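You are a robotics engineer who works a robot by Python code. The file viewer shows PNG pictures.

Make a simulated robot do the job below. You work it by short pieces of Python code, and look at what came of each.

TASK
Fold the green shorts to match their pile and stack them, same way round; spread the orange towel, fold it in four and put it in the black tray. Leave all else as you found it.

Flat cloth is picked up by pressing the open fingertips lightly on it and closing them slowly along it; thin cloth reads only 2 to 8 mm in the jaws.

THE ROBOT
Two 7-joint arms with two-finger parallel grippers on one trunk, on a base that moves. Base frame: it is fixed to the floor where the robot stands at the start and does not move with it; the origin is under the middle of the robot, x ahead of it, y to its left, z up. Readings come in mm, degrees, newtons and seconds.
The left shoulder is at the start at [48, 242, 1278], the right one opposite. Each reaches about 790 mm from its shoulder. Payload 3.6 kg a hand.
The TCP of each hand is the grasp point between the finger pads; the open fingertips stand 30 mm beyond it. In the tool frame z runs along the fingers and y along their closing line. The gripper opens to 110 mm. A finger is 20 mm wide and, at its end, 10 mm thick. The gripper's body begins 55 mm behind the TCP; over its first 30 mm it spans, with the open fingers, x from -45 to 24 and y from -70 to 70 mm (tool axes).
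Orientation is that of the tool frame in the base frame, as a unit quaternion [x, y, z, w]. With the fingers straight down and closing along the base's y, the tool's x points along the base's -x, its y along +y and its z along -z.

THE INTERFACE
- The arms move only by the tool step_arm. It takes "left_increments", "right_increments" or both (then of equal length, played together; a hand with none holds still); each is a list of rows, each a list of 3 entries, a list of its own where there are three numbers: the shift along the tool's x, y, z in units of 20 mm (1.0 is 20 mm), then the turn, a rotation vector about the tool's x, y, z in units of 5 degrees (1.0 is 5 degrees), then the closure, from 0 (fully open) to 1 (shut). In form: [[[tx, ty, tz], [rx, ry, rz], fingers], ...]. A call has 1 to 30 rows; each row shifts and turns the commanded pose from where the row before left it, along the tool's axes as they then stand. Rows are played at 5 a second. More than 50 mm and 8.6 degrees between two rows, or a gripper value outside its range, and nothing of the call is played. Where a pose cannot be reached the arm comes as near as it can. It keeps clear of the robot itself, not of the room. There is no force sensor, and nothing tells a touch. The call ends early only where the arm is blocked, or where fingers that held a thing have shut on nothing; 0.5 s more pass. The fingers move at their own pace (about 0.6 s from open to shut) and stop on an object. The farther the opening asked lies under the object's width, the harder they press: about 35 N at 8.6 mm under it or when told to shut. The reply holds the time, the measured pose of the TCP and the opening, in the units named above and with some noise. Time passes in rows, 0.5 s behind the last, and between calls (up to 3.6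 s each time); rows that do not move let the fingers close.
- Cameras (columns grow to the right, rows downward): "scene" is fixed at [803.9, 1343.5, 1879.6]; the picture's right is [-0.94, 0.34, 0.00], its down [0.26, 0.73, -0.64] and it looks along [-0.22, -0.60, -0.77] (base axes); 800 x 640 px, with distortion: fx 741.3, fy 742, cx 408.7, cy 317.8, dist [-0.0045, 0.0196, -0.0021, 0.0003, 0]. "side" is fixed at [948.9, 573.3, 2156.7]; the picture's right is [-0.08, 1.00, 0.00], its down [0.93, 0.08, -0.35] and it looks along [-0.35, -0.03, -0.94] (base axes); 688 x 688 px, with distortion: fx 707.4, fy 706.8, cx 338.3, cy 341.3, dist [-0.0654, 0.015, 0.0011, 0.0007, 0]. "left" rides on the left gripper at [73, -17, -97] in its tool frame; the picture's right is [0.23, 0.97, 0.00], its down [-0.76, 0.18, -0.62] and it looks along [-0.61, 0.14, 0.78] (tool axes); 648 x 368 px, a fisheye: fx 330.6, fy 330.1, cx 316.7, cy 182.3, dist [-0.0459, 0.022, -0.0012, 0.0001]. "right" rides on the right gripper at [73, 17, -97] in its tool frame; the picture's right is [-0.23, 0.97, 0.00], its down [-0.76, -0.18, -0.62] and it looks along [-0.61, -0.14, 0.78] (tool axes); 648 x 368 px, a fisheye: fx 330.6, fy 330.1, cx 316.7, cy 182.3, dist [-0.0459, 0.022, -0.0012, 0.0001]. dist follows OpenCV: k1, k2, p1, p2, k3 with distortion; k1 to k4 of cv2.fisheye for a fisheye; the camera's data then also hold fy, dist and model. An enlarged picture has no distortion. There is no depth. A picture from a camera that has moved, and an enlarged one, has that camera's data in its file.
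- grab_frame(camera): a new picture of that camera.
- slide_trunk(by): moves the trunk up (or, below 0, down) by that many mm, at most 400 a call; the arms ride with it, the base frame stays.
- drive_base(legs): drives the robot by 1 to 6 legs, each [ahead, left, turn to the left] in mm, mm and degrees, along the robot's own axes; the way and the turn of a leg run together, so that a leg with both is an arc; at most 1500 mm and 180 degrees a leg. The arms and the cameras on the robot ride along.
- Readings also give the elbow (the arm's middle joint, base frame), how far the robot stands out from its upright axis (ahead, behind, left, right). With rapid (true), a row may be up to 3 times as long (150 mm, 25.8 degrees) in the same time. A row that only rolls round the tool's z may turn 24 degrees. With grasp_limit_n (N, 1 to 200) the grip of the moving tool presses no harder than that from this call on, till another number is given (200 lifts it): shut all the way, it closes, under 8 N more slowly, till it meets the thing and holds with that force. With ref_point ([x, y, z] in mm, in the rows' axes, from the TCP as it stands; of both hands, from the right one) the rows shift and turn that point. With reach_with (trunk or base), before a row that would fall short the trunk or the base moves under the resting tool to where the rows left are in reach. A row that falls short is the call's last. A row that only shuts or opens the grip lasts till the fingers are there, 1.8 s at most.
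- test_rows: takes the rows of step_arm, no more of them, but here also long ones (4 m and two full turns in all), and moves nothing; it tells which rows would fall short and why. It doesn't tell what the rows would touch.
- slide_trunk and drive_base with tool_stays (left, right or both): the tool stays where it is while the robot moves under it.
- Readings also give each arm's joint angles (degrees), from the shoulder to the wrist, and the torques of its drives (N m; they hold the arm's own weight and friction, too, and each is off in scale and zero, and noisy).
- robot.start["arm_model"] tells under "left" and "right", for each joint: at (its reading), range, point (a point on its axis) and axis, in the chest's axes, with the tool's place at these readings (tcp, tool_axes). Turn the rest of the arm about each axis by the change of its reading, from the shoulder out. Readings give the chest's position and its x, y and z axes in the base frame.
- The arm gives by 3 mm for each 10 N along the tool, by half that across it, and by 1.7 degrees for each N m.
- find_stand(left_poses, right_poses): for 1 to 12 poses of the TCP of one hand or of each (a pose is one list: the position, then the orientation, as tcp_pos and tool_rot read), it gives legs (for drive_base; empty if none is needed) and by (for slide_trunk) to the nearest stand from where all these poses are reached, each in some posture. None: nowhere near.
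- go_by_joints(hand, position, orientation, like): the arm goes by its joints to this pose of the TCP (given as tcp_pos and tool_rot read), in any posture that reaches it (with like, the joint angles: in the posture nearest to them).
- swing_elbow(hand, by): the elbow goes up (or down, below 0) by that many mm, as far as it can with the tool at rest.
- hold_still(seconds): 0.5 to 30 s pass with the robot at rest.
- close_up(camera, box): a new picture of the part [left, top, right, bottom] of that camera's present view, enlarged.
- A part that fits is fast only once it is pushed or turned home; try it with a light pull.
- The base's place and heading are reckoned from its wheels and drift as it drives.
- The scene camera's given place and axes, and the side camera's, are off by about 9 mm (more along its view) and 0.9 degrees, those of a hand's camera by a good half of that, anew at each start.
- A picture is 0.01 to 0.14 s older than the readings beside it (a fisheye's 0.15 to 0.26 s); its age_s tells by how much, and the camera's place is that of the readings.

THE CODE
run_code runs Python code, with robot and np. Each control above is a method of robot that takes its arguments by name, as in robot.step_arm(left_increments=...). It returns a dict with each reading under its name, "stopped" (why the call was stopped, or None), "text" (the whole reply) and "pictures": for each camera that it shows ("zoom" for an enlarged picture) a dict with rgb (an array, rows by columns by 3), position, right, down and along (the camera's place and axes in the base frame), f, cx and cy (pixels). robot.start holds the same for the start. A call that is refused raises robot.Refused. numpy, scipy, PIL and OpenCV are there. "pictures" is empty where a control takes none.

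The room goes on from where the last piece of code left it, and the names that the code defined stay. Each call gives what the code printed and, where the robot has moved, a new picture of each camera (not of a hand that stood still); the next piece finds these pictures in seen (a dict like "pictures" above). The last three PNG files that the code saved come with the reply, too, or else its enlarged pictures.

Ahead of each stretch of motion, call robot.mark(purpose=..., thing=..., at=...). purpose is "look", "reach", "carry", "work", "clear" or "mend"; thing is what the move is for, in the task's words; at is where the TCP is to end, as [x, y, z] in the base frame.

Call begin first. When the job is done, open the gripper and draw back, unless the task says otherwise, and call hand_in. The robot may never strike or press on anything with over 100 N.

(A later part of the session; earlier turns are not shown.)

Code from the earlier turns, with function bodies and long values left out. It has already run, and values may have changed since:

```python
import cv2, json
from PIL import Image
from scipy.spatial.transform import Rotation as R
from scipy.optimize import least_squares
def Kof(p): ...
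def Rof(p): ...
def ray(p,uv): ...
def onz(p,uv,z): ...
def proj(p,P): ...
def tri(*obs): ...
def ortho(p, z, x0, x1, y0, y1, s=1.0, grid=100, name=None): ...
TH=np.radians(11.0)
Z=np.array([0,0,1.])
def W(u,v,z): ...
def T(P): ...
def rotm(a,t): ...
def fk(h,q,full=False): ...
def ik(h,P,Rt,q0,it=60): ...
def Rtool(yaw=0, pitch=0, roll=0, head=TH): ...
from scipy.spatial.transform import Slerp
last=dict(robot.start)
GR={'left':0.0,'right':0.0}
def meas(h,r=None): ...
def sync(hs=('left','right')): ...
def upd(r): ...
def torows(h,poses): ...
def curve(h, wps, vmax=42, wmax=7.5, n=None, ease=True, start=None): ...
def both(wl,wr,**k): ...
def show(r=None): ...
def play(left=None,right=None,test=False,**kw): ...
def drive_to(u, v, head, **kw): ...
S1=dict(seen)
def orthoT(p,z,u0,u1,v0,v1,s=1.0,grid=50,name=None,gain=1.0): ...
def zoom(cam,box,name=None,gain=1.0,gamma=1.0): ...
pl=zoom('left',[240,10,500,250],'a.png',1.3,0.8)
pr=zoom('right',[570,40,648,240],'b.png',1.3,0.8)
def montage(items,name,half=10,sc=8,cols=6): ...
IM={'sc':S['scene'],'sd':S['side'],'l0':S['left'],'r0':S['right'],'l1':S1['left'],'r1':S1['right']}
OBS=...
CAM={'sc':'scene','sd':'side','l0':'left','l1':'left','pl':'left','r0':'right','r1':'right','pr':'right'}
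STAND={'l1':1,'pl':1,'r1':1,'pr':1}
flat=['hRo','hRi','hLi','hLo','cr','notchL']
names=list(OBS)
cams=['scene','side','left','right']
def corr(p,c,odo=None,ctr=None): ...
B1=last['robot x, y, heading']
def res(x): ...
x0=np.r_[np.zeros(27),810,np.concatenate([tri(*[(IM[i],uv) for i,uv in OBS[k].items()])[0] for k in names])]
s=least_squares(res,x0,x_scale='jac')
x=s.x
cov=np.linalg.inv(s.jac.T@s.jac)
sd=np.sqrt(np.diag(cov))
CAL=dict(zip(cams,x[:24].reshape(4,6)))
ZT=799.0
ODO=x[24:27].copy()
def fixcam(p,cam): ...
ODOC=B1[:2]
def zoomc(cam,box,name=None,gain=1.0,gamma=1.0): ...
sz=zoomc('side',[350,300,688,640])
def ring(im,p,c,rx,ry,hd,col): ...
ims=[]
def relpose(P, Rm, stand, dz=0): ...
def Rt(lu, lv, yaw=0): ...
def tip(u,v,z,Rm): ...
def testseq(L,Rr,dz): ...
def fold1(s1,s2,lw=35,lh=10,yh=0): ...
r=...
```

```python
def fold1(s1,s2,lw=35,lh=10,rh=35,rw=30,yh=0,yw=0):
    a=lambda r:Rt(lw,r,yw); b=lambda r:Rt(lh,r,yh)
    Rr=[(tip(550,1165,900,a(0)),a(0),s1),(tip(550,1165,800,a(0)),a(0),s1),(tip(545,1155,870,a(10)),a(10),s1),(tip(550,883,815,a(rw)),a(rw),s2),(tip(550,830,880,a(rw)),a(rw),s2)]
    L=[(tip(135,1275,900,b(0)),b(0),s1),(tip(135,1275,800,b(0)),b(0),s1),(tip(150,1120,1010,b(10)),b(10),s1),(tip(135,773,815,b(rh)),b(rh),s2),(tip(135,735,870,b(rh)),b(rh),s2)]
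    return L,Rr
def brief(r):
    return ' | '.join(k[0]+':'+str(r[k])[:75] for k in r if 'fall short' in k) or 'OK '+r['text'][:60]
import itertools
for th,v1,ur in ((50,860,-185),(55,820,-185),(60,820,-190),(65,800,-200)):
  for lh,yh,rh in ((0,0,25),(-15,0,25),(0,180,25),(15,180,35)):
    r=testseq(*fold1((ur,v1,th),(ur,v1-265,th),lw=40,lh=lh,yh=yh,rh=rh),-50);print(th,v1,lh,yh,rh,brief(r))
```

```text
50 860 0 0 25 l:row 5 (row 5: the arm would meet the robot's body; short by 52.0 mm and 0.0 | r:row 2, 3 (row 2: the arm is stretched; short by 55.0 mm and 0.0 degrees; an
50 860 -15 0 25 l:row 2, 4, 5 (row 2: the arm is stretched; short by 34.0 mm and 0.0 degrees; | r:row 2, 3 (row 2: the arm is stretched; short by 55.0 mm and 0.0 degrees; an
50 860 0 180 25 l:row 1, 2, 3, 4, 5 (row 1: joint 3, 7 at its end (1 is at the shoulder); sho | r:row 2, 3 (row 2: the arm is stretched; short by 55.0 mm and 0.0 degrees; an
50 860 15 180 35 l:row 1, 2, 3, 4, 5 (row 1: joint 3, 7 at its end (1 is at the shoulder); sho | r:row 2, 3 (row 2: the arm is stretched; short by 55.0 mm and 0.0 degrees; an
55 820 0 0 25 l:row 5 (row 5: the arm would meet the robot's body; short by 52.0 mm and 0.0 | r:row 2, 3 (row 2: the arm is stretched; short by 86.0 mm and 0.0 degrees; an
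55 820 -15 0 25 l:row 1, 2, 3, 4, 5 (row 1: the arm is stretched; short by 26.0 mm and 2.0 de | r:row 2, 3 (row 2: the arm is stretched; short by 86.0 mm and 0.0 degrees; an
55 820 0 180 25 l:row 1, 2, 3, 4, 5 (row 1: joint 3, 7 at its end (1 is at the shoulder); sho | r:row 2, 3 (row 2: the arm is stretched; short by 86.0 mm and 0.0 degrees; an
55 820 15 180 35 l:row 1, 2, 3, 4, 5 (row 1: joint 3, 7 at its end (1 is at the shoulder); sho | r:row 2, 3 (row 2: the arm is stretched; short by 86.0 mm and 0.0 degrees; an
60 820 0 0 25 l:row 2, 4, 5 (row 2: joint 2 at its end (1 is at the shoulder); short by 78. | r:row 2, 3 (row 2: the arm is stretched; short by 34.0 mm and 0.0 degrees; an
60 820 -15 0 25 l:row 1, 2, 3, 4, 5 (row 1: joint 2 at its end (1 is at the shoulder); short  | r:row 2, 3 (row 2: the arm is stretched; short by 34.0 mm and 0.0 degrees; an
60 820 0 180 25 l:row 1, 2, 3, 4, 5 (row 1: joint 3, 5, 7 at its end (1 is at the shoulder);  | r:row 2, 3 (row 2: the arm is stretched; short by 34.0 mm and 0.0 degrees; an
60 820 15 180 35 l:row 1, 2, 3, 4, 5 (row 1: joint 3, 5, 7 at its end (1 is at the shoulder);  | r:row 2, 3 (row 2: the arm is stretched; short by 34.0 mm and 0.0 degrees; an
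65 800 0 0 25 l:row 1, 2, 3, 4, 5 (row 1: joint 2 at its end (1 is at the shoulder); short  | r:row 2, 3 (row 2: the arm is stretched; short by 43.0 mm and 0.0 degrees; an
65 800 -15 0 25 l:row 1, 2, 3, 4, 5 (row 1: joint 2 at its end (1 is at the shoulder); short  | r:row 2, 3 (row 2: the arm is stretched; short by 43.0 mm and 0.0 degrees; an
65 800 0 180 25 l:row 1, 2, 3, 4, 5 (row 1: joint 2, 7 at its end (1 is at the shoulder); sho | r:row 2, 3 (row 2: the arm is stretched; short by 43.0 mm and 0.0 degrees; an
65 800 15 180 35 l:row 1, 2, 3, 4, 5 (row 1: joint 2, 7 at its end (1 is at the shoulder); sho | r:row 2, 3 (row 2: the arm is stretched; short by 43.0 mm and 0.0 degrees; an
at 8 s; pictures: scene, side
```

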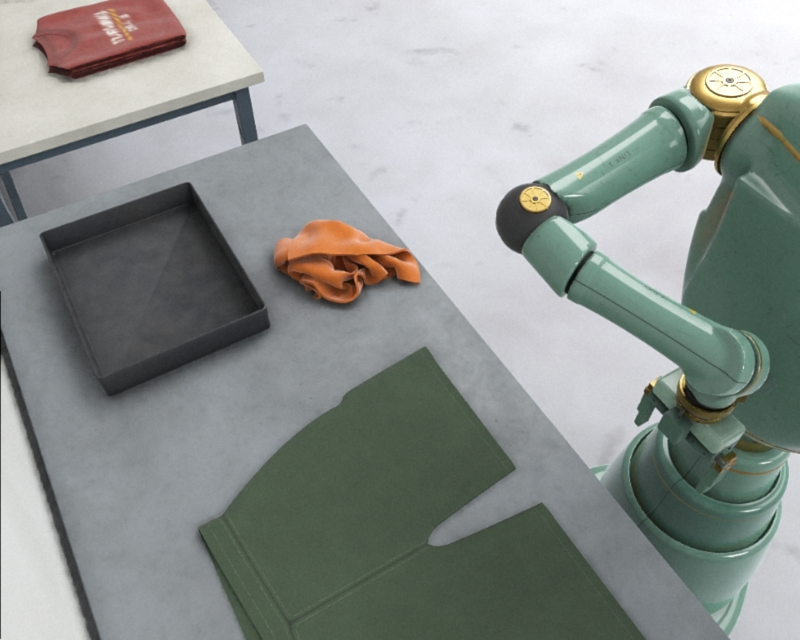

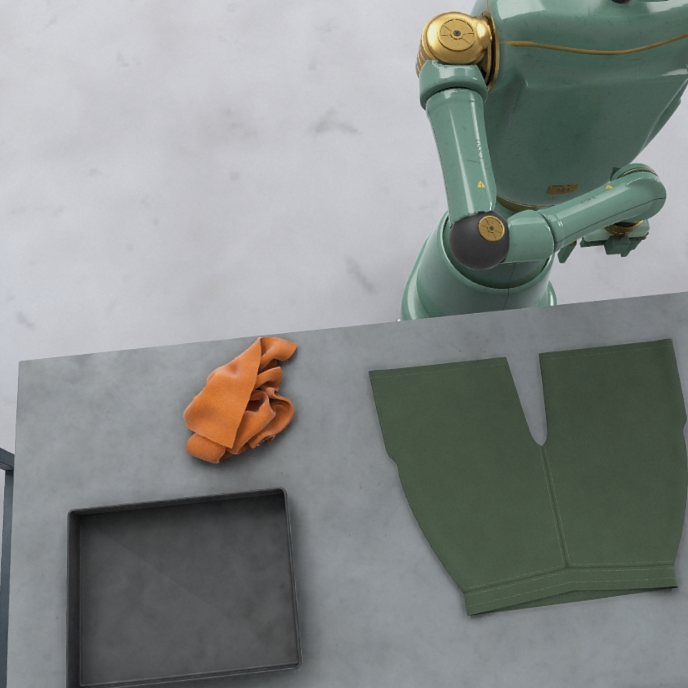

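```python
def fold1(s1,s2,lw=40,lh=10,rh=30,rw=35,lh2=0,va=995,vh=1080):
    a=lambda r:Rt(lw,r); b=lambda r,l=lh:Rt(l,r)
    Rr=[(tip(550,1165,890,a(0)),a(0),s1),(tip(550,1165,800,a(0)),a(0),s1),(tip(545,1120,890,a(10)),a(10),s1),(tip(540,va,925,a(30)),a(30),s1),(tip(540,va,925,a(30)),a(30),s2),(tip(550,883,815,a(rw)),a(rw),s2),(tip(550,830,880,a(rw)),a(rw),s2)]
    L=[(tip(135,1275,890,b(0)),b(0),s1),(tip(135,1275,800,b(0)),b(0),s1),(tip(145,1200,960,b(0)),b(0),s1),(tip(150,vh,1025,b(5)),b(5),s1),(tip(150,vh,1025,b(5)),b(5),s2),(tip(135,773,815,b(rh,lh2)),b(rh,lh2),s2),(tip(145,740,860,b(rh,lh2)),b(rh,lh2),s2)]
    return L,Rr
for th,v1,v2,ur in ((45,940,600,-185),(45,960,580,-185),(50,930,580,-185),(50,940,560,-190),(40,980,600,-185),(40,980,570,-185)):
  for dz in (-50,-80):
    r=testseq(*fold1((ur,v1,th),(ur,v2,th)),dz);print(th,v1,v2,dz,brief(r))
```

```text
45 940 600 -50 l:row 7 (row 7: joint 2 at its end (1 is at the shoulder); short by 31.0 mm a | r:row 5, 7 (row 5: joint 5 at its end (1 is at the shoulder); short by 304.0 
45 940 600 -80 l:row 7 (row 7: joint 2 at its end (1 is at the shoulder); short by 26.0 mm a
45 960 580 -50 r:row 5, 6 (row 5: joint 5 at its end (1 is at the shoulder); short by 321.0 
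45 960 580 -80 r:row 5, 6 (row 5: the arm is stretched; short by 17.0 mm and 0.0 degrees; an
50 930 580 -50 l:row 7 (row 7: the arm would meet the robot's body; short by 56.0 mm and 0.0 | r:row 4, 5, 7 (row 4: joint 5 at its end (1 is at the shoulder); short by 23.
50 930 580 -80 l:row 7 (row 7: joint 2 at its end (1 is at the shoulder); short by 46.0 mm a
50 940 560 -50 l:row 7 (row 7: the arm would meet the robot's body; short by 32.0 mm and 0.0 | r:row 4, 5, 6 (row 4: joint 5 at its end (1 is at the shoulder); short by 23.
50 940 560 -80 l:row 7 (row 7: joint 2 at its end (1 is at the shoulder); short by 26.0 mm a | r:row 5, 6 (row 5: the arm is stretched; short by 13.0 mm and 0.0 degrees; an
40 980 600 -50 r:row 5, 6 (row 5: the arm is stretched; short by 36.0 mm and 0.0 degrees; an
40 980 600 -80 r:row 5, 6 (row 5: the arm is stretched; short by 25.0 mm and 0.0 degrees; an
40 980 570 -50 r:row 5, 6 (row 5: the arm is stretched; short by 66.0 mm and 0.0 degrees; an
40 980 570 -80 r:row 5, 6 (row 5: the arm is stretched; short by 56.0 mm and 0.0 degrees; an
at 8 s; pictures: scene, side
```

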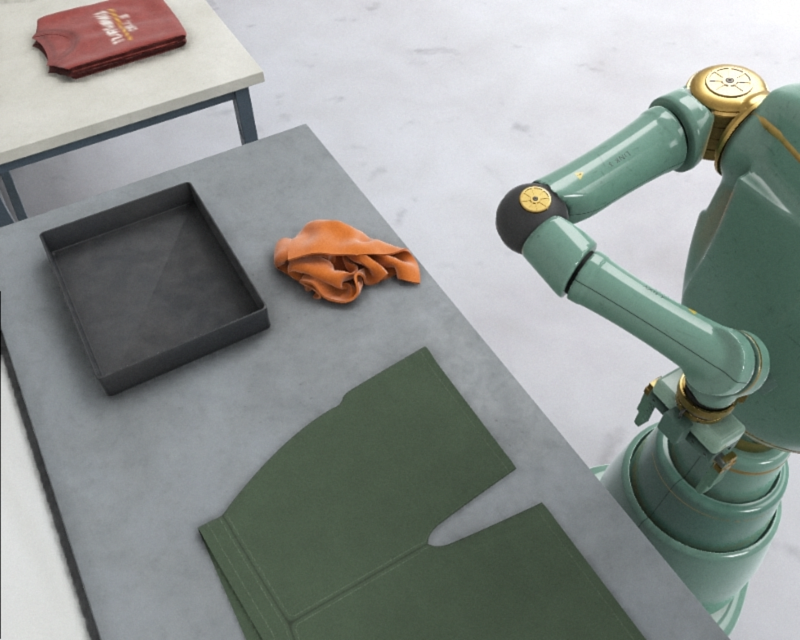

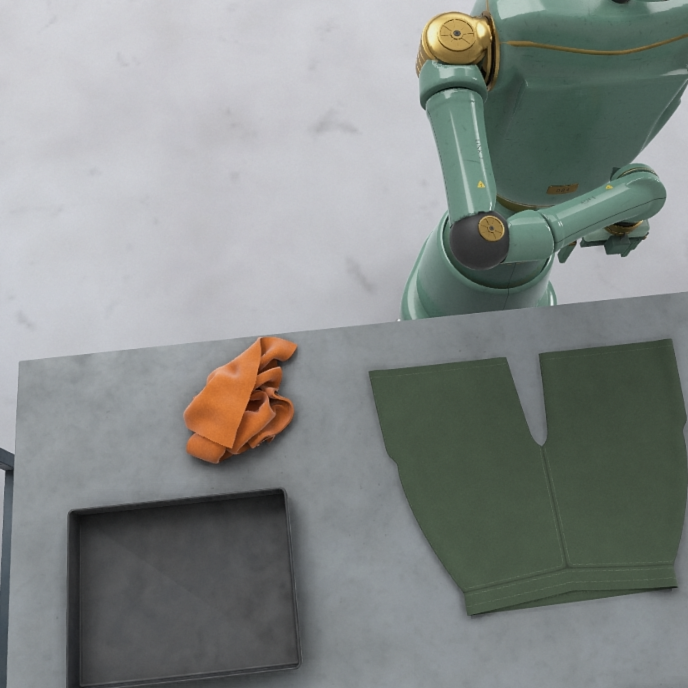

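```python
robot.mark(purpose='reach',thing='green shorts',at=W(140,1275,830).tolist())
r=upd(robot.slide_trunk(by=-80));sync();print(r['text'])
def dense(seq,steps):
    out=[seq[0]]
    for (p0,r0,s0),(p1,r1,s1),n in zip(seq,seq[1:],steps):
        sl=Slerp([0,1],R.from_matrix([r0,r1]))
        for i in range(1,n+1):
            t=i/n;out.append((p0+(p1-p0)*t,sl(t).as_matrix(),tuple(np.array(s0)+(np.array(s1)-np.array(s0))*t)))
    return out
def fold1(s1,s2,lw=35,lh=10,rh=30,rw=35,lh2=0,va=960,vh=1050,ra=20,uw=545,uh=140):
    a=lambda r:Rt(lw,r); b=lambda r,l=lh:Rt(l,r)
    Rr=[(tip(uw,1168,890,a(0)),a(0),s1),(tip(uw,1168,800,a(0)),a(0),s1),(tip(uw-5,1120,890,a(5)),a(5),s1),(tip(uw-5,va,915,a(ra)),a(ra),s1),(tip(uw-5,va,915,a(ra)),a(ra),s2),(tip(uw,880,815,a(rw)),a(rw),s2),(tip(uw,835,870,a(rw)),a(rw),s2)]
    L=[(tip(uh,1275,890,b(0)),b(0),s1),(tip(uh,1275,800,b(0)),b(0),s1),(tip(uh+5,1200,960,b(0)),b(0),s1),(tip(uh+10,vh,1020,b(5)),b(5),s1),(tip(uh+10,vh,1020,b(5)),b(5),s2),(tip(uh,773,815,b(rh,lh2)),b(rh,lh2),s2),(tip(uh+5,745,850,b(rh-10,lh2)),b(rh-10,lh2),s2)]
    st=[2,3,5,6,6,2]
    return dense(L,st),dense(Rr,st)
for th,v1,v2,ur in ((45,940,600,-185),(45,940,580,-185),(42,950,590,-185),(48,930,570,-190),(45,940,590,-200)):
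  for va,vh in ((990,1080),(950,1040)):
    r=testseq(*fold1((ur,v1,th),(ur,v2,th),va=va,vh=vh),0);print(th,v1,v2,ur,va,brief(r))
```

```text
time: 9.2
left_tcp_pos: [256.9, 1489.0, 1026.0]
left_tool_rot: [-0.1, 0.995, 0.0, 0.001]
left_grip_width: 110.0
left_joint angles: [13.3, 118.7, -26.9, 110.2, 133.1, -74.0, 27.0]
left_joint torques: [5.24, 11.66, 6.71, -3.1, -0.07, 0.17, 0.14]
left_elbow: [-2.0, 1438.0, 1337.2]
right_tcp_pos: [294.5, 999.3, 912.4]
right_tool_rot: [-0.104, 0.994, -0.003, -0.017]
right_grip_width: 110.0
right_joint angles: [95.7, 3.3, -106.8, 116.7, -124.2, 89.7, -92.3]
right_joint torques: [10.25, -0.38, 5.98, 0.15, -0.13, 0.09, -0.01]
right_elbow: [443.0, 760.1, 1176.9]
trunk travel left (down, up): [-312.0, 451.0]
robot x, y, heading: [24.9, 911.4, 11.5]
stands out: [440.0, 290.0, 600.0, 300.0]
chest position: [71.1, 920.8, 1199.7]
chest axes: [[0.9706, 0.1984, -0.1359], [-0.2003, 0.9797, -0.0002], [0.1332, 0.0274, 0.9907]]
45 940 600 -185 990 OK every row is in reach
45 940 600 -185 950 OK every row is in reach
45 940 580 -185 990 r:row 17, 18 (row 17: the arm is stretched; short by 18.0 mm and 0.0 degrees;
45 940 580 -185 950 OK every row is in reach
42 950 590 -185 990 r:row 17, 18 (row 17: the arm is stretched; short by 25.0 mm and 0.0 degrees;
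42 950 590 -185 950 OK every row is in reach
48 930 570 -190 990 r:row 17, 18 (row 17: the arm is stretched; short by 16.0 mm and 0.0 degrees;
48 930 570 -190 950 OK every row is in reach
45 940 590 -200 990 r:row 17, 18 (row 17: the arm is stretched; short by 21.0 mm and 0.0 degrees;
45 940 590 -200 950 OK every row is in reach
at 9 s; pictures: scene, right, left, side
```

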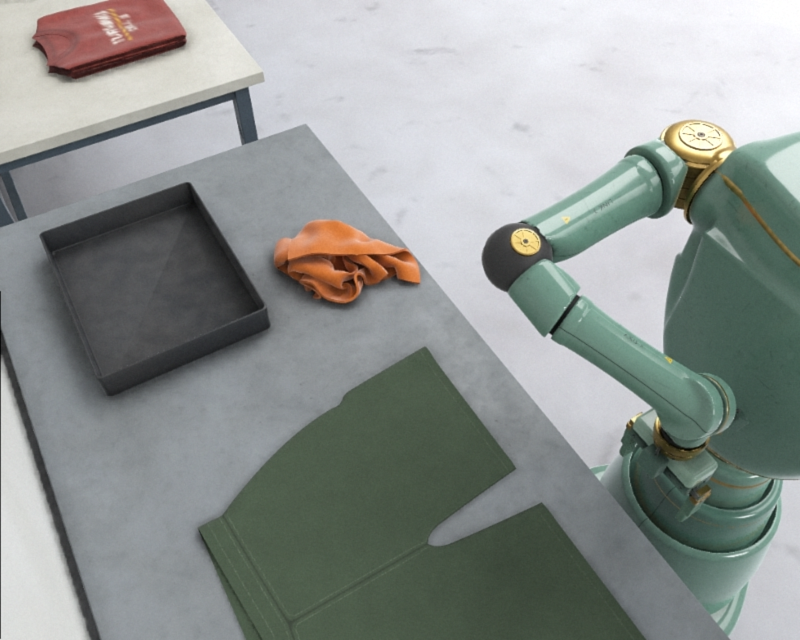

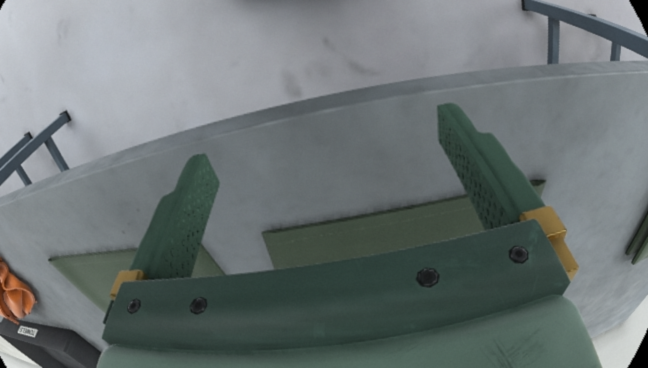

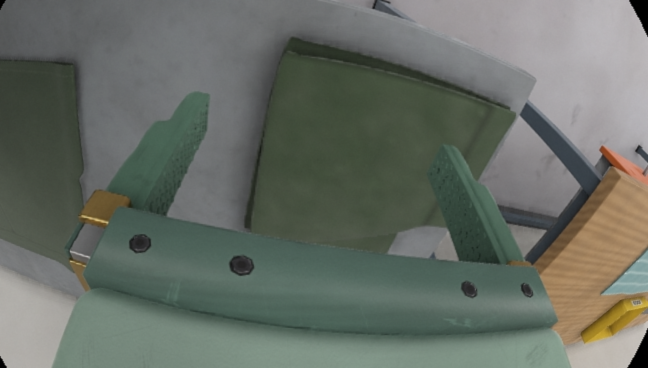

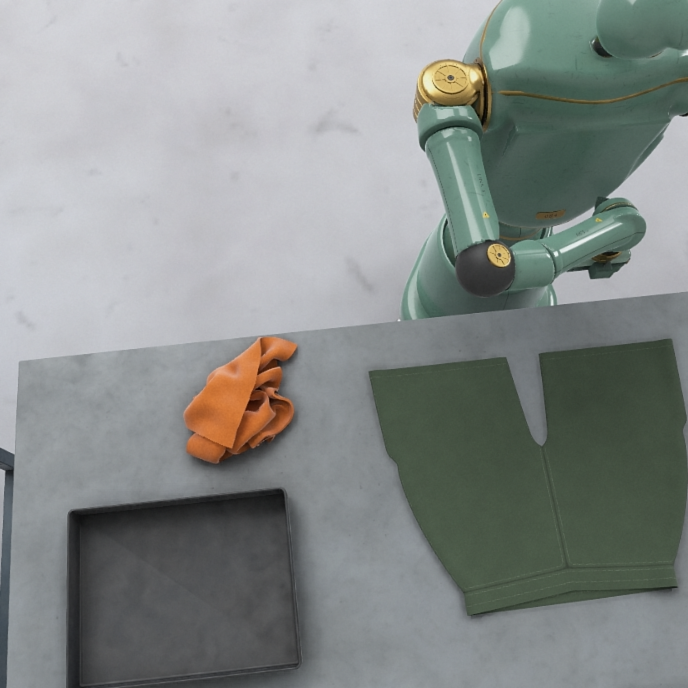

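```python
S2=dict(seen)
robot.mark(purpose='reach',thing='green shorts, left side seam',at=W(140,1300,870).tolist())
r=drive_to(-200,945,45);show()
if not r['stopped']:
    Rw=Rt(35,0);Rh=Rt(10,0);g0=1-55/110
    tr=both([(W(-60,1400,1000),R.from_matrix(Rt(5,0,22)).as_matrix(),0.25),(tip(138,1303,845,Rh),Rh,g0)],[(W(250,1150,950),Rt(15,0,25),0.25),(tip(552,1192,845,Rw),Rw,g0)])
    t=play(test=True,**tr)
    if brief(t).startswith('OK'):
        r=play(**tr);show()
```

```text
leg [  38.4 -190.8   44.5]
left T [-325.  1558.1 1025.5] err [0. 0. 0.] rot err 0.0 w 110.0 q [13.3, 118.6, -26.8, 110.1, 133.2, -74.1, 27.0] elb [-513.2 1374.2 1337. ]
right T [ -24.8 1169.7  911.7] err [0. 0. 0.] rot err 0.0 w 110.0 q [95.6, 3.2, -106.8, 116.5, -124.2, 89.7, -92.5] elb [ 229.8 1050.6 1176.9]
t 11.9 stopped None base [157.3, 779.6, 55.9] [-201.6  947.5] chest [-168.6  981.  1199.6]
left hand would fall short: row 12, 13, 14, 15, 16 (row 12: joint 1, 2 at its end (1 is at the shoulder); short by 15.0 mm and 1.0 degrees; another posture of the arm reaches the last pose; with reach_with the robot looks for a place from which the rows are in reach)
at 12 s; pictures: scene, right, left, side
```

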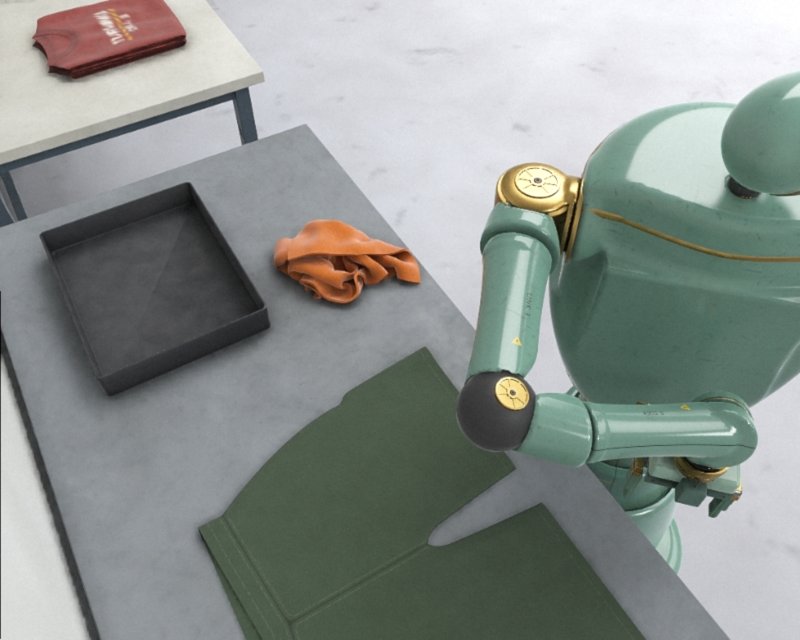

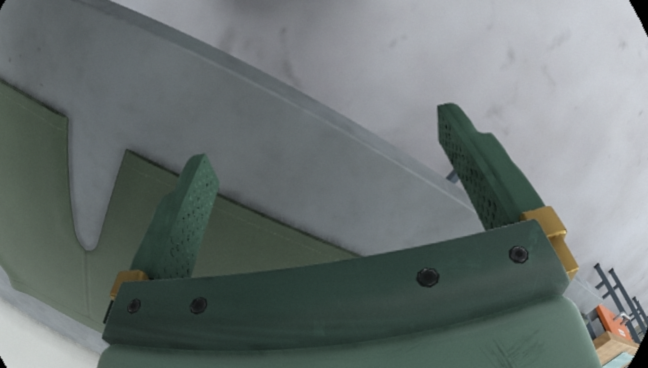

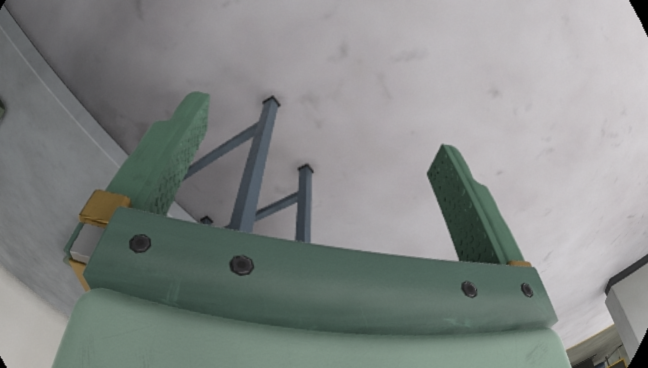

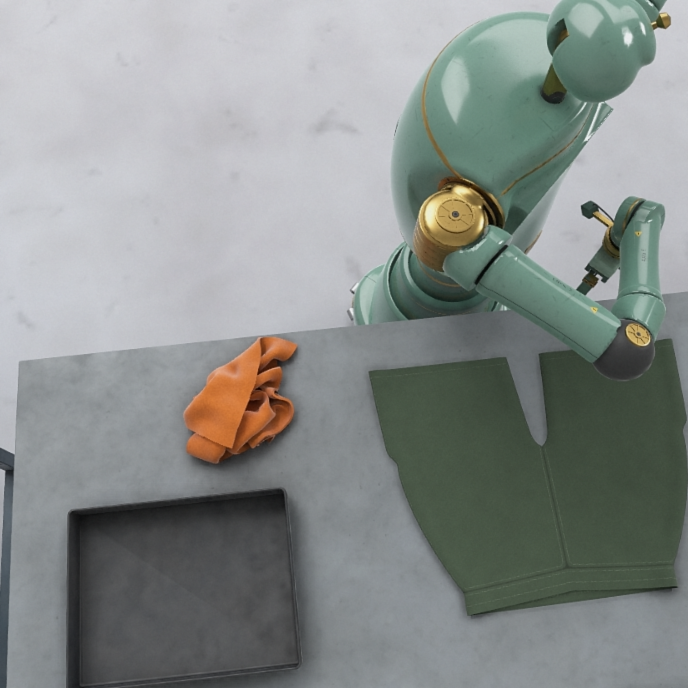

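```python
def now_stand():
    b=last['robot x, y, heading'];t=T([b[0],b[1],0]);return (t[0],t[1],b[2]-np.degrees(TH))
s1=now_stand();s2=(-200,595,45)
L,Rr=fold1(s1,s2,va=955,vh=1045)
for wl in ((W(-200,1480,930),Rt(0,0,35)),(W(-260,1500,900),Rt(0,0,40)),(W(-130,1380,900),Rt(5,0,22)),(W(-100,1430,930),Rt(5,0,22))):
    tr=both([wl+(0.2,),(tip(138,1303,850,Rh),Rh,g0)],[(W(250,1150,930),Rt(15,0,25),0.25),(tip(552,1192,850,Rw),Rw,g0)])
    l=tr['left'][::-2][::-1]+[relpose(p,r_,s)+(.5,) for p,r_,s in L[2::2]]
    rr=tr['right'][::-2][::-1]+[relpose(p,r_,s)+(.5,) for p,r_,s in Rr[2::2]]
    t=robot.test_rows(left_increments=torows('left',l),right_increments=torows('right',rr));print(T(wl[0]),len(l),brief(t))
```

```text
[-200. 1480.  930.] 20 l:row 6, 7, 8, 9, 10, 11, 12, 13, 14, 15, 16, 17, 18, 19, 20 (row 6: joint 1,
[-260. 1500.  900.] 20 l:row 7, 8, 9, 10, 11, 12, 13, 14, 15, 16, 17, 18, 19, 20 (row 7: joint 1, 2 
[-130. 1380.  900.] 20 l:row 6, 7, 8, 9, 10, 11, 12, 13, 14, 15, 16, 17, 18, 19, 20 (row 6: joint 1,
[-100. 1430.  930.] 20 l:row 6, 7, 8, 9, 10, 11, 12, 13, 14, 15, 16, 17, 18, 19, 20 (row 6: joint 1,
at 12 s; pictures: scene, side
```

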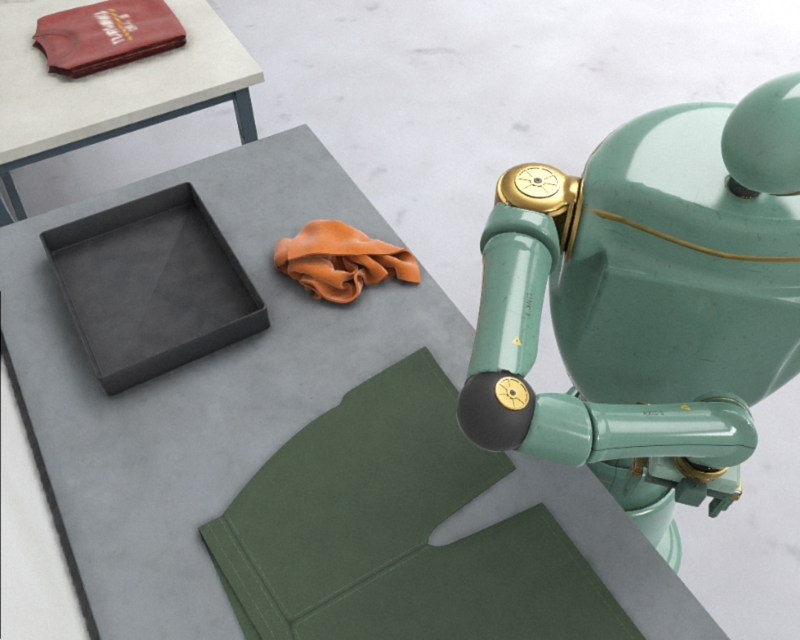

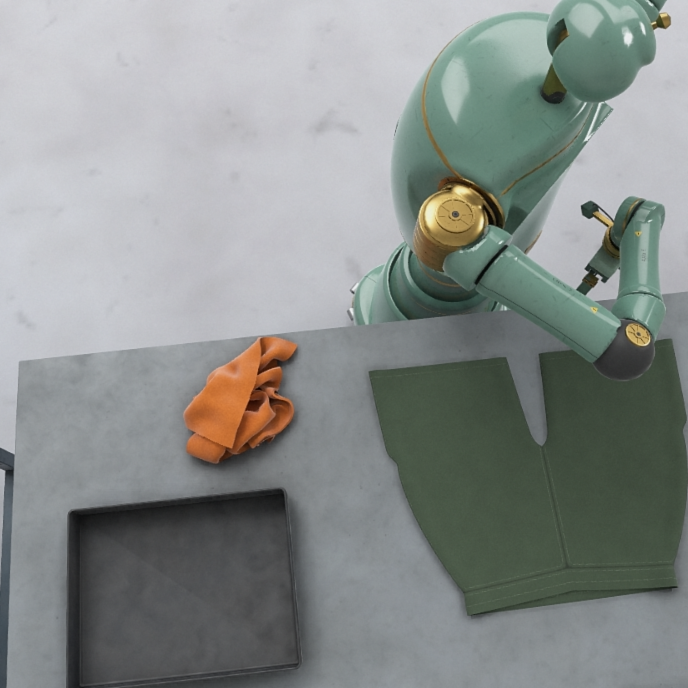

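```python
def ikw(h,P,Rm,q0):
    C=np.array(last['chest position']);A=np.array(last['chest axes']).T
    q,e=ik(h,A.T@(P-C),A.T@Rm,q0,200);pts=fk(h,q,True)[2]
    return q,e,T(C+A@pts[3])
Pl=tip(138,1303,880,Rh)
for seed in ([80,10,-70,60,90,-80,40],[90,10,-90,60,110,-80,40],[60,10,-50,60,90,-80,40]):
    print(ikw('left',Pl,Rh,seed))
ql=ikw('left',Pl,Rh,[85,10,-80,60,100,-80,40])[0]
robot.mark(purpose='reach',thing='green shorts, waist corner',at=tip(552,1192,850,Rw).tolist())
r=play(right=curve('right',[(W(250,1160,930),Rt(15,0,25),0.25),(tip(552,1192,850,Rw),Rw,g0)]));
robot.mark(purpose='reach',thing='green shorts, hem corner',at=Pl.tolist())
r=upd(robot.go_by_joints(hand='left',position=Pl.tolist(),orientation=R.from_matrix(Rh).as_quat().tolist(),like=ql.tolist()));sync(['left']);show()
```

```text
(array([  77.4,   17.5,  -81.9,   92.6,   96.9, -100.7,   59.8]), np.float64(0.2798007139815958), array([-166.9, 1416.2, 1094.2]))
(array([ 91.3,  17.3, -99.9,  92.6, 101.4, -83. ,  57.1]), np.float64(0.17591905260128143), array([-155.2, 1426.4, 1157.4]))
(array([  67.2,   14.9,  -68.6,   92.5,   93.9, -114. ,   61. ]), np.float64(0.026228406242480285), array([-170.6, 1395.1, 1049.2]))
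left T [ 133.  1303.   909.3] err [0. 0. 0.] rot err 0.0 w 110.0 q [84.4, 17.9, -90.9, 92.5, 99.2, -91.8, 58.5] elb [-162.5 1424.1 1125.8]
right T [ 535.2 1192.1  874. ] err [ 0.4  0.1 -0.6] rot err 0.1 w 54.0 q [90.2, 22.5, -115.8, 45.3, -131.0, 65.4, -112.1] elb [ 291.2  963.2 1145. ]
t 19.6 stopped None base [157.3, 779.5, 55.9] [-201.6  947.4] chest [-168.3  981.1 1199.8]
at 20 s; pictures: scene, right, left, side
```

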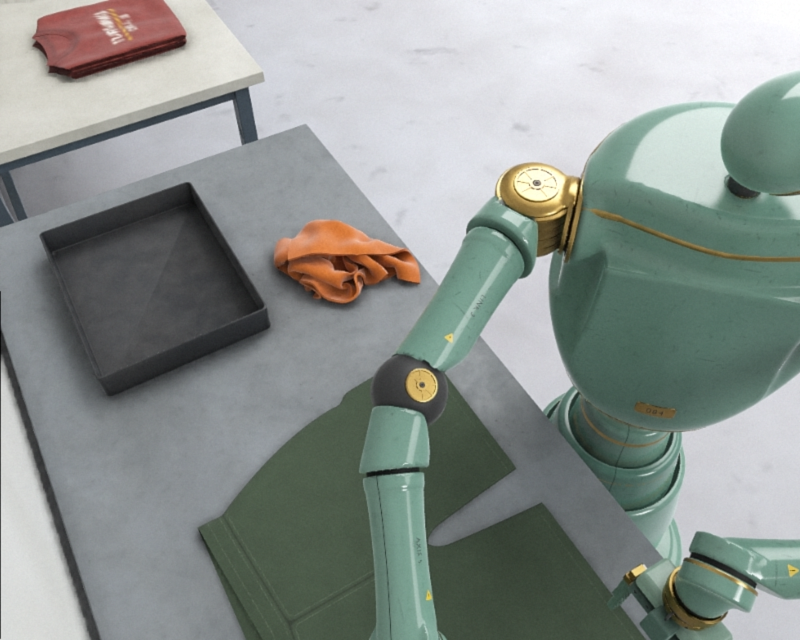

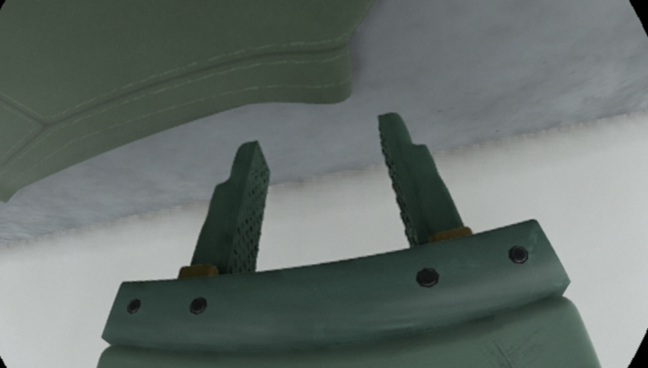

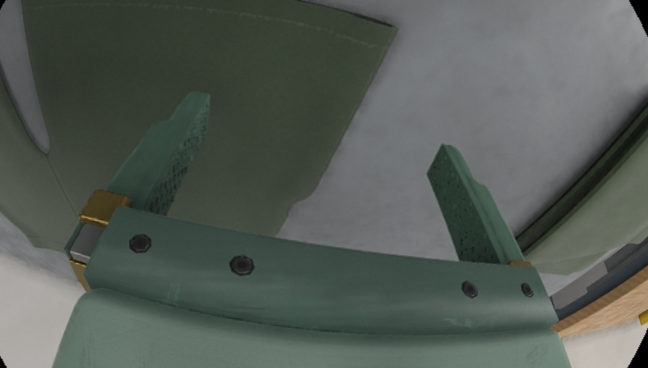

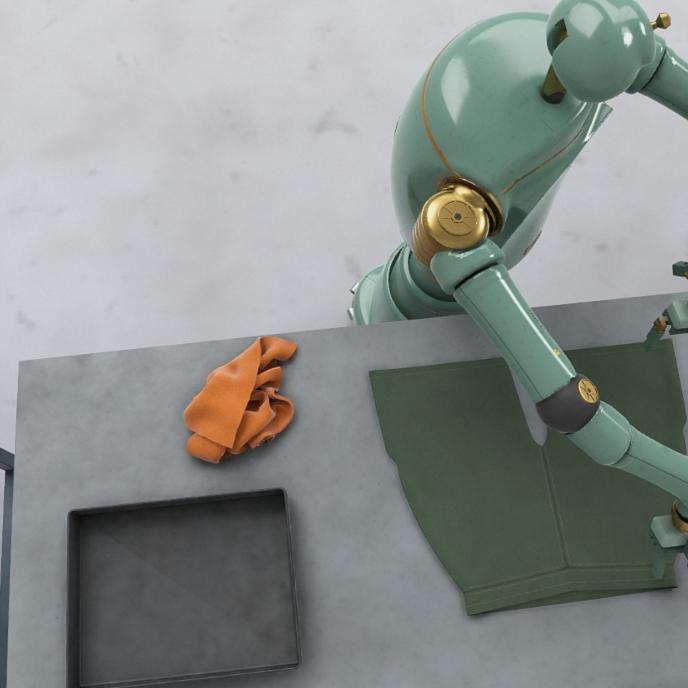

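```python
S3=dict(seen)
def fingers(im,p,h,w=None,r=None):
    P,Rm=meas(h,r);w=w or (r or last)[h+'_grip_width']
    for s in (1,-1):
        pts=np.array([[-10,s*w/2,30],[10,s*w/2,30],[10,s*(w/2+10),30],[-10,s*(w/2+10),30]])@Rm.T+P
        cv2.polylines(im,[proj(p,pts).round().astype(np.int32)],True,(255,0,0),1)
a=zoomc('right',[200,0,440,200]);b=zoomc('left',[150,0,480,220])
ims=[]
for p,h in ((a,'right'),(b,'left')):
    im=np.clip(255*(p['rgb']/255.)**0.7,0,255).astype(np.uint8).copy();fingers(im,p,h);ims.append(im)
Image.fromarray(np.hstack(ims)).save('a.png')
i1=orthoT(fixcam(S3['right'],'right'),804,430,630,1000,1300,2,gain=1.7);i2=orthoT(fixcam(S3['left'],'left'),803,90,290,1100,1400,2,gain=1.7)
Image.fromarray(np.hstack([i1,i2])).save('b.png')
print('hem',tri((fixcam(S3['left'],'left'),(397.5,28)),(fixcam(S2['left'],'left'),(75,65)),(fixcam(S1['left'],'left'),(106.2,44.8))))
print(T(onz(fixcam(S3['left'],'left'),(397.5,28),802)))
print('Tjunction',T(onz(fixcam(S3['right'],'right'),(47,126),803)))
```

```text
hem (array([ 382.9, 1222.9,  803.1]), [1.0, 1.0, 0.6])
[ 105.8 1340.2  802. ]
Tjunction [ 528.1 1017.3  803. ]
at 20 s; pictures: a.png, b.png
```

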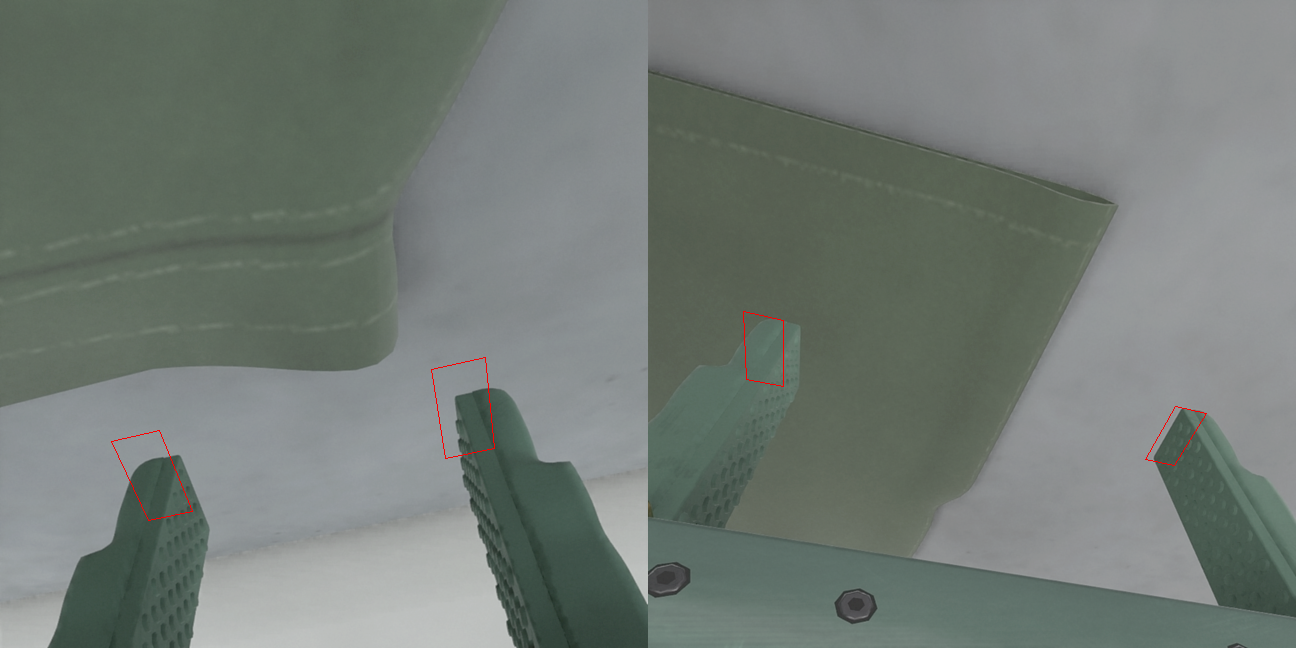

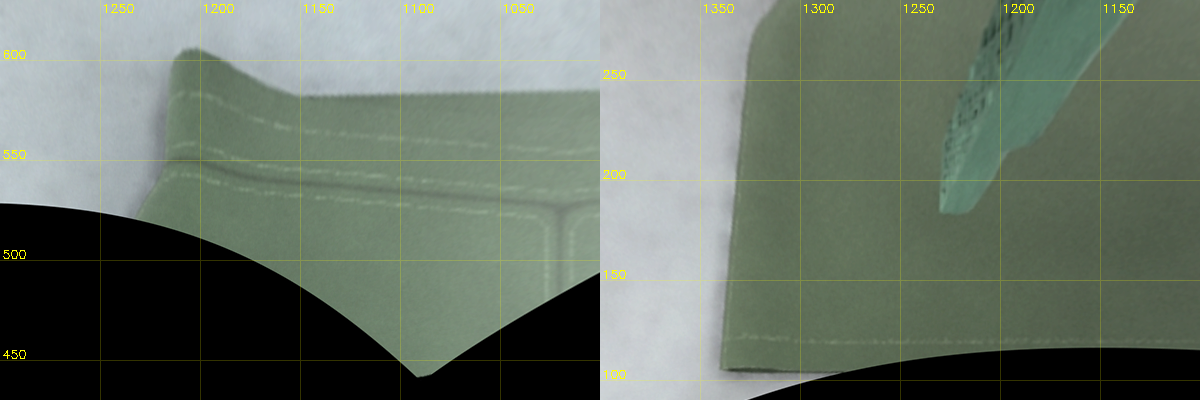

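```python
# refine hand camera mounts with the fingertips
def fitcam(h,p_raw,obs,w,r=None):
    P,Rm=meas(h,r);c0=CAL[h].copy()
    def f(c):
        q=corr(p_raw,c);e=[(proj(q,Rm@np.array([x,s*w/2,30])+P)-uv)/3 for (x,s),uv in obs]
        return np.r_[np.concatenate(e),(c-c0)/[3,3,3,.15,.15,.15]]
    s=least_squares(f,c0);print(h,np.round(s.x,2),np.round(s.fun[:2*len(obs)]*3,1));return s.x
ar=zoom('right',[200,0,440,200]);al=zoom('left',[150,0,480,220])
CAL['right']=fitcam('right',ar,[((10,-1),(180,455)),((-10,-1),(209,529)),((10,1),(456,396))],54)
CAL['left']=fitcam('left',al,[((10,-1),(152,325)),((-10,-1),(150,397)),((10,1),(536,408)),((-10,1),(506,459))],110)
print('hem',T(onz(fixcam(S3['left'],'left'),(397.5,28),801)),'Tjunction',T(onz(fixcam(S3['right'],'right'),(47,126),802)),'waist seam edge',T(onz(fixcam(ar,'right'),(393,213),805)))
def low(u,v,z,Rm,w=55):
    # TCP such that the lowest fingertip corner is at height z, tip centre at u,v
    d=10*abs(Rm[2,0])+(w/2+3)*abs(Rm[2,1]);return tip(u,v,z+d,Rm)
def Fz(h,tq,tq0):
    C=np.array(last['chest position']);A=np.array(last['chest axes']).T
    p,r,pts,axs=fk(h,last[h+'_joint angles'],True);J=np.cross(axs,p+30*r[:,2]-pts)/1000
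    j=J@(A.T@Z);d=np.array(tq)-np.array(tq0)
    return -float(j@d/(j@j))
GR['left']=0.0
robot.mark(purpose='reach',thing='green shorts, left side seam',at=low(135,1302,800,Rh).tolist())
r=play(**both([(tip(135,1302,840,Rh),Rh,g0),(low(135,1302,805,Rh),Rh,g0)],[(tip(555,1190,835,Rw),Rw,g0),(low(555,1190,805,Rw),Rw,g0)],vmax=18))
show();tq0={h:last[h+'_joint torques'] for h in GR};print(tq0)
r=play(left=[(low(135,1302,z,Rh),Rh,g0) for z in (802,800)],right=[(low(555,1190,z,Rw),Rw,g0) for z in (802,800)])
show();print({h:(last[h+'_joint torques'],round(Fz(h,last[h+'_joint torques'],tq0[h]),1)) for h in GR})
```

```text
right [-2.8 -3.5 -2.7 -0.2 -0.1 -0.6] [-0.6 -1.5  2.6  3.3 -2.5 -2.3]
left [-5.7 -2.  -0.7  0.2 -0.2  0.2] [-0.6  0.9 -0.2 -5.7  0.1  1.7 -0.4  3.2]
hem [ 105.1 1336.9  801. ] Tjunction [ 522.4 1021.   802. ] waist seam edge [ 539.4 1214.9  805. ]
left T [ 129.3 1302.   836.8] err [-0.5  0.   0.5] rot err 0.1 w 54.0 q [76.3, 16.6, -93.0, 87.3, 89.0, -84.9, 54.1] elb [-165.9 1410.5 1083. ]
right T [ 538.1 1189.7  836.4] err [ 0.3 -0.3  1.1] rot err 0.1 w 54.0 q [84.6, 19.0, -114.4, 36.2, -129.6, 60.3, -113.2] elb [ 277.2  975.  1116. ]
t 21.8 stopped None base [157.3, 779.5, 55.9] [-201.6  947.4] chest [-168.3  981.1 1199.8]
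{'left': [14.67, -0.83, 6.81, 2.18, 0.07, 0.23, 0.12], 'right': [16.82, 1.16, 2.83, -2.18, -0.45, 0.02, 0.03]}
left T [ 129.5 1302.3  835.4] err [-0.3  0.3  4.1] rot err 0.2 w 54.0 q [76.0, 16.5, -92.8, 86.8, 89.0, -84.6, 53.4] elb [-166.1 1409.6 1082. ]
right T [ 537.1 1189.7  831.1] err [-0.7 -0.3  0.8] rot err 0.1 w 54.0 q [83.6, 18.2, -114.1, 34.3, -129.2, 59.5, -113.7] elb [ 273.7  977.8 1111.1]
t 22.7 stopped None base [157.3, 779.5, 55.9] [-201.6  947.4] chest [-169.   980.7 1199.9]
{'left': ([11.85, -1.45, 5.3, 0.84, -0.01, 0.14, 0.01], 5.9), 'right': ([17.16, 1.25, 2.53, -2.05, -0.46, 0.06, 0.08], -0.4)}
at 23 s; pictures: scene, right, left, side, 097_zoom.png, 098_zoom.png
```

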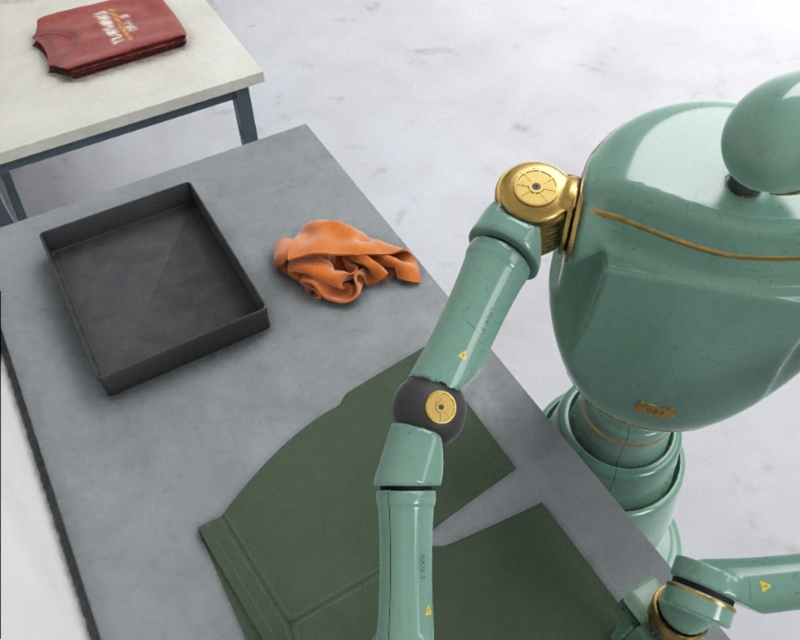

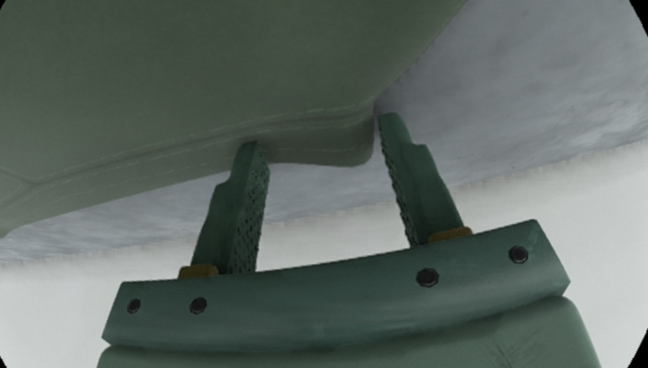

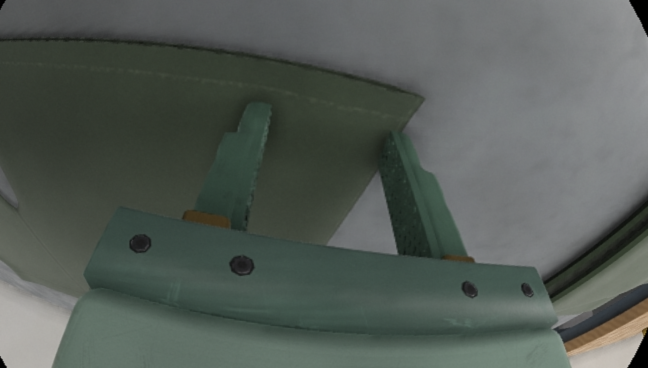

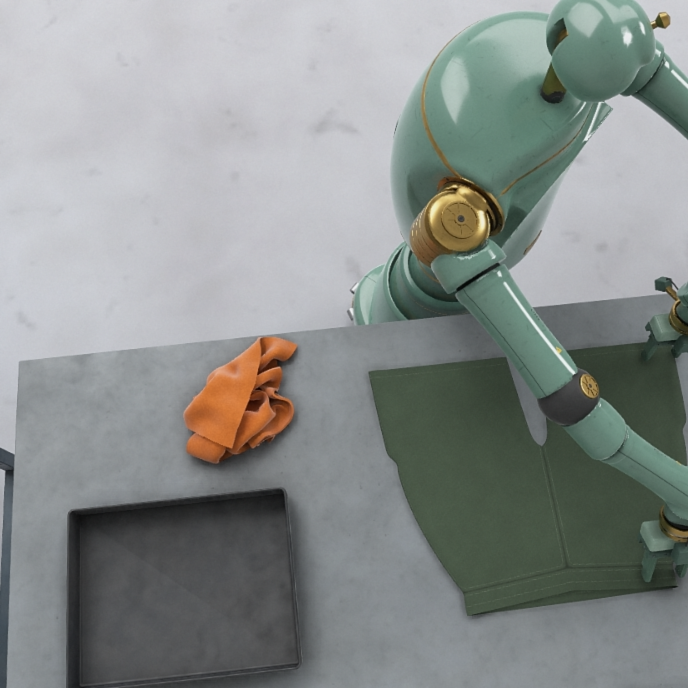

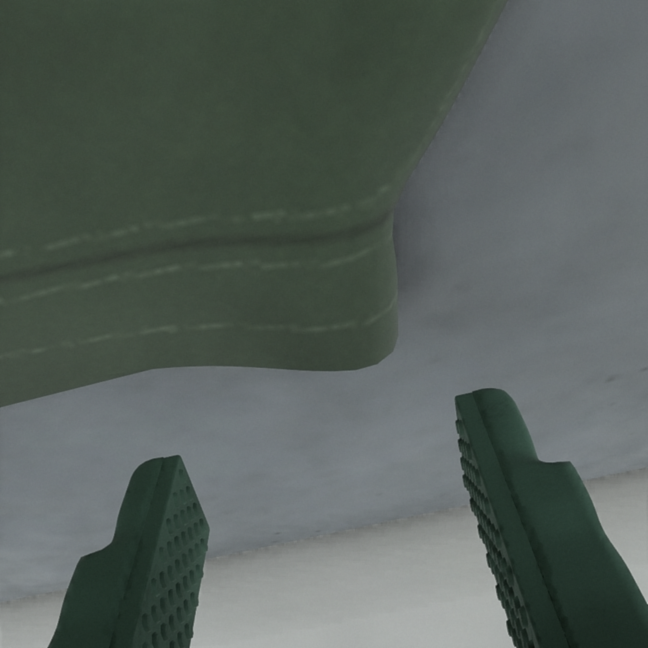

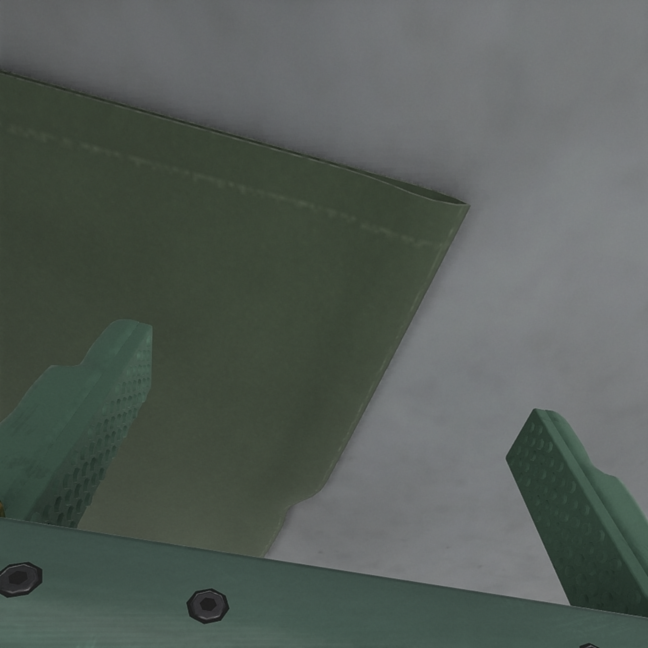

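```python
r=play(right=[(low(556,1190,z,Rw),Rw,g0) for z in (798,796)],left=[(low(135,1302,z,Rh),Rh,g0) for z in (801,801)])
show();print({h:(last[h+'_joint torques'],round(Fz(h,last[h+'_joint torques'],tq0[h]),1)) for h in GR})
a=zoom('right',[210,60,450,240]);b=zoom('left',[200,50,460,240])
Image.fromarray(np.hstack([np.clip(255*(p['rgb']/255.)**0.6,0,255).astype(np.uint8) for p in (a,b)])).save('a.png')
```

```text
left T [ 129.4 1302.3  835.4] err [-0.4  0.3  3.1] rot err 0.2 w 54.0 q [76.0, 16.5, -92.8, 86.7, 89.0, -84.6, 53.4] elb [-166.1 1409.6 1082. ]
right T [ 538.3 1190.1  829.6] err [-0.5  0.1  3.3] rot err 0.2 w 54.2 q [83.0, 17.2, -113.8, 32.2, -128.6, 59.1, -114.7] elb [ 270.2  981.6 1108. ]
t 23.5 stopped None base [157.3, 779.5, 55.9] [-201.6  947.4] chest [-169.7  980.7 1199.9]
{'left': ([12.48, -0.51, 5.21, 1.89, 0.13, 0.11, 0.18], 5.0), 'right': ([14.84, -0.06, 2.46, -1.94, -0.05, -0.09, 0.07], 3.1)}
at 23 s; pictures: scene, side, a.png
```

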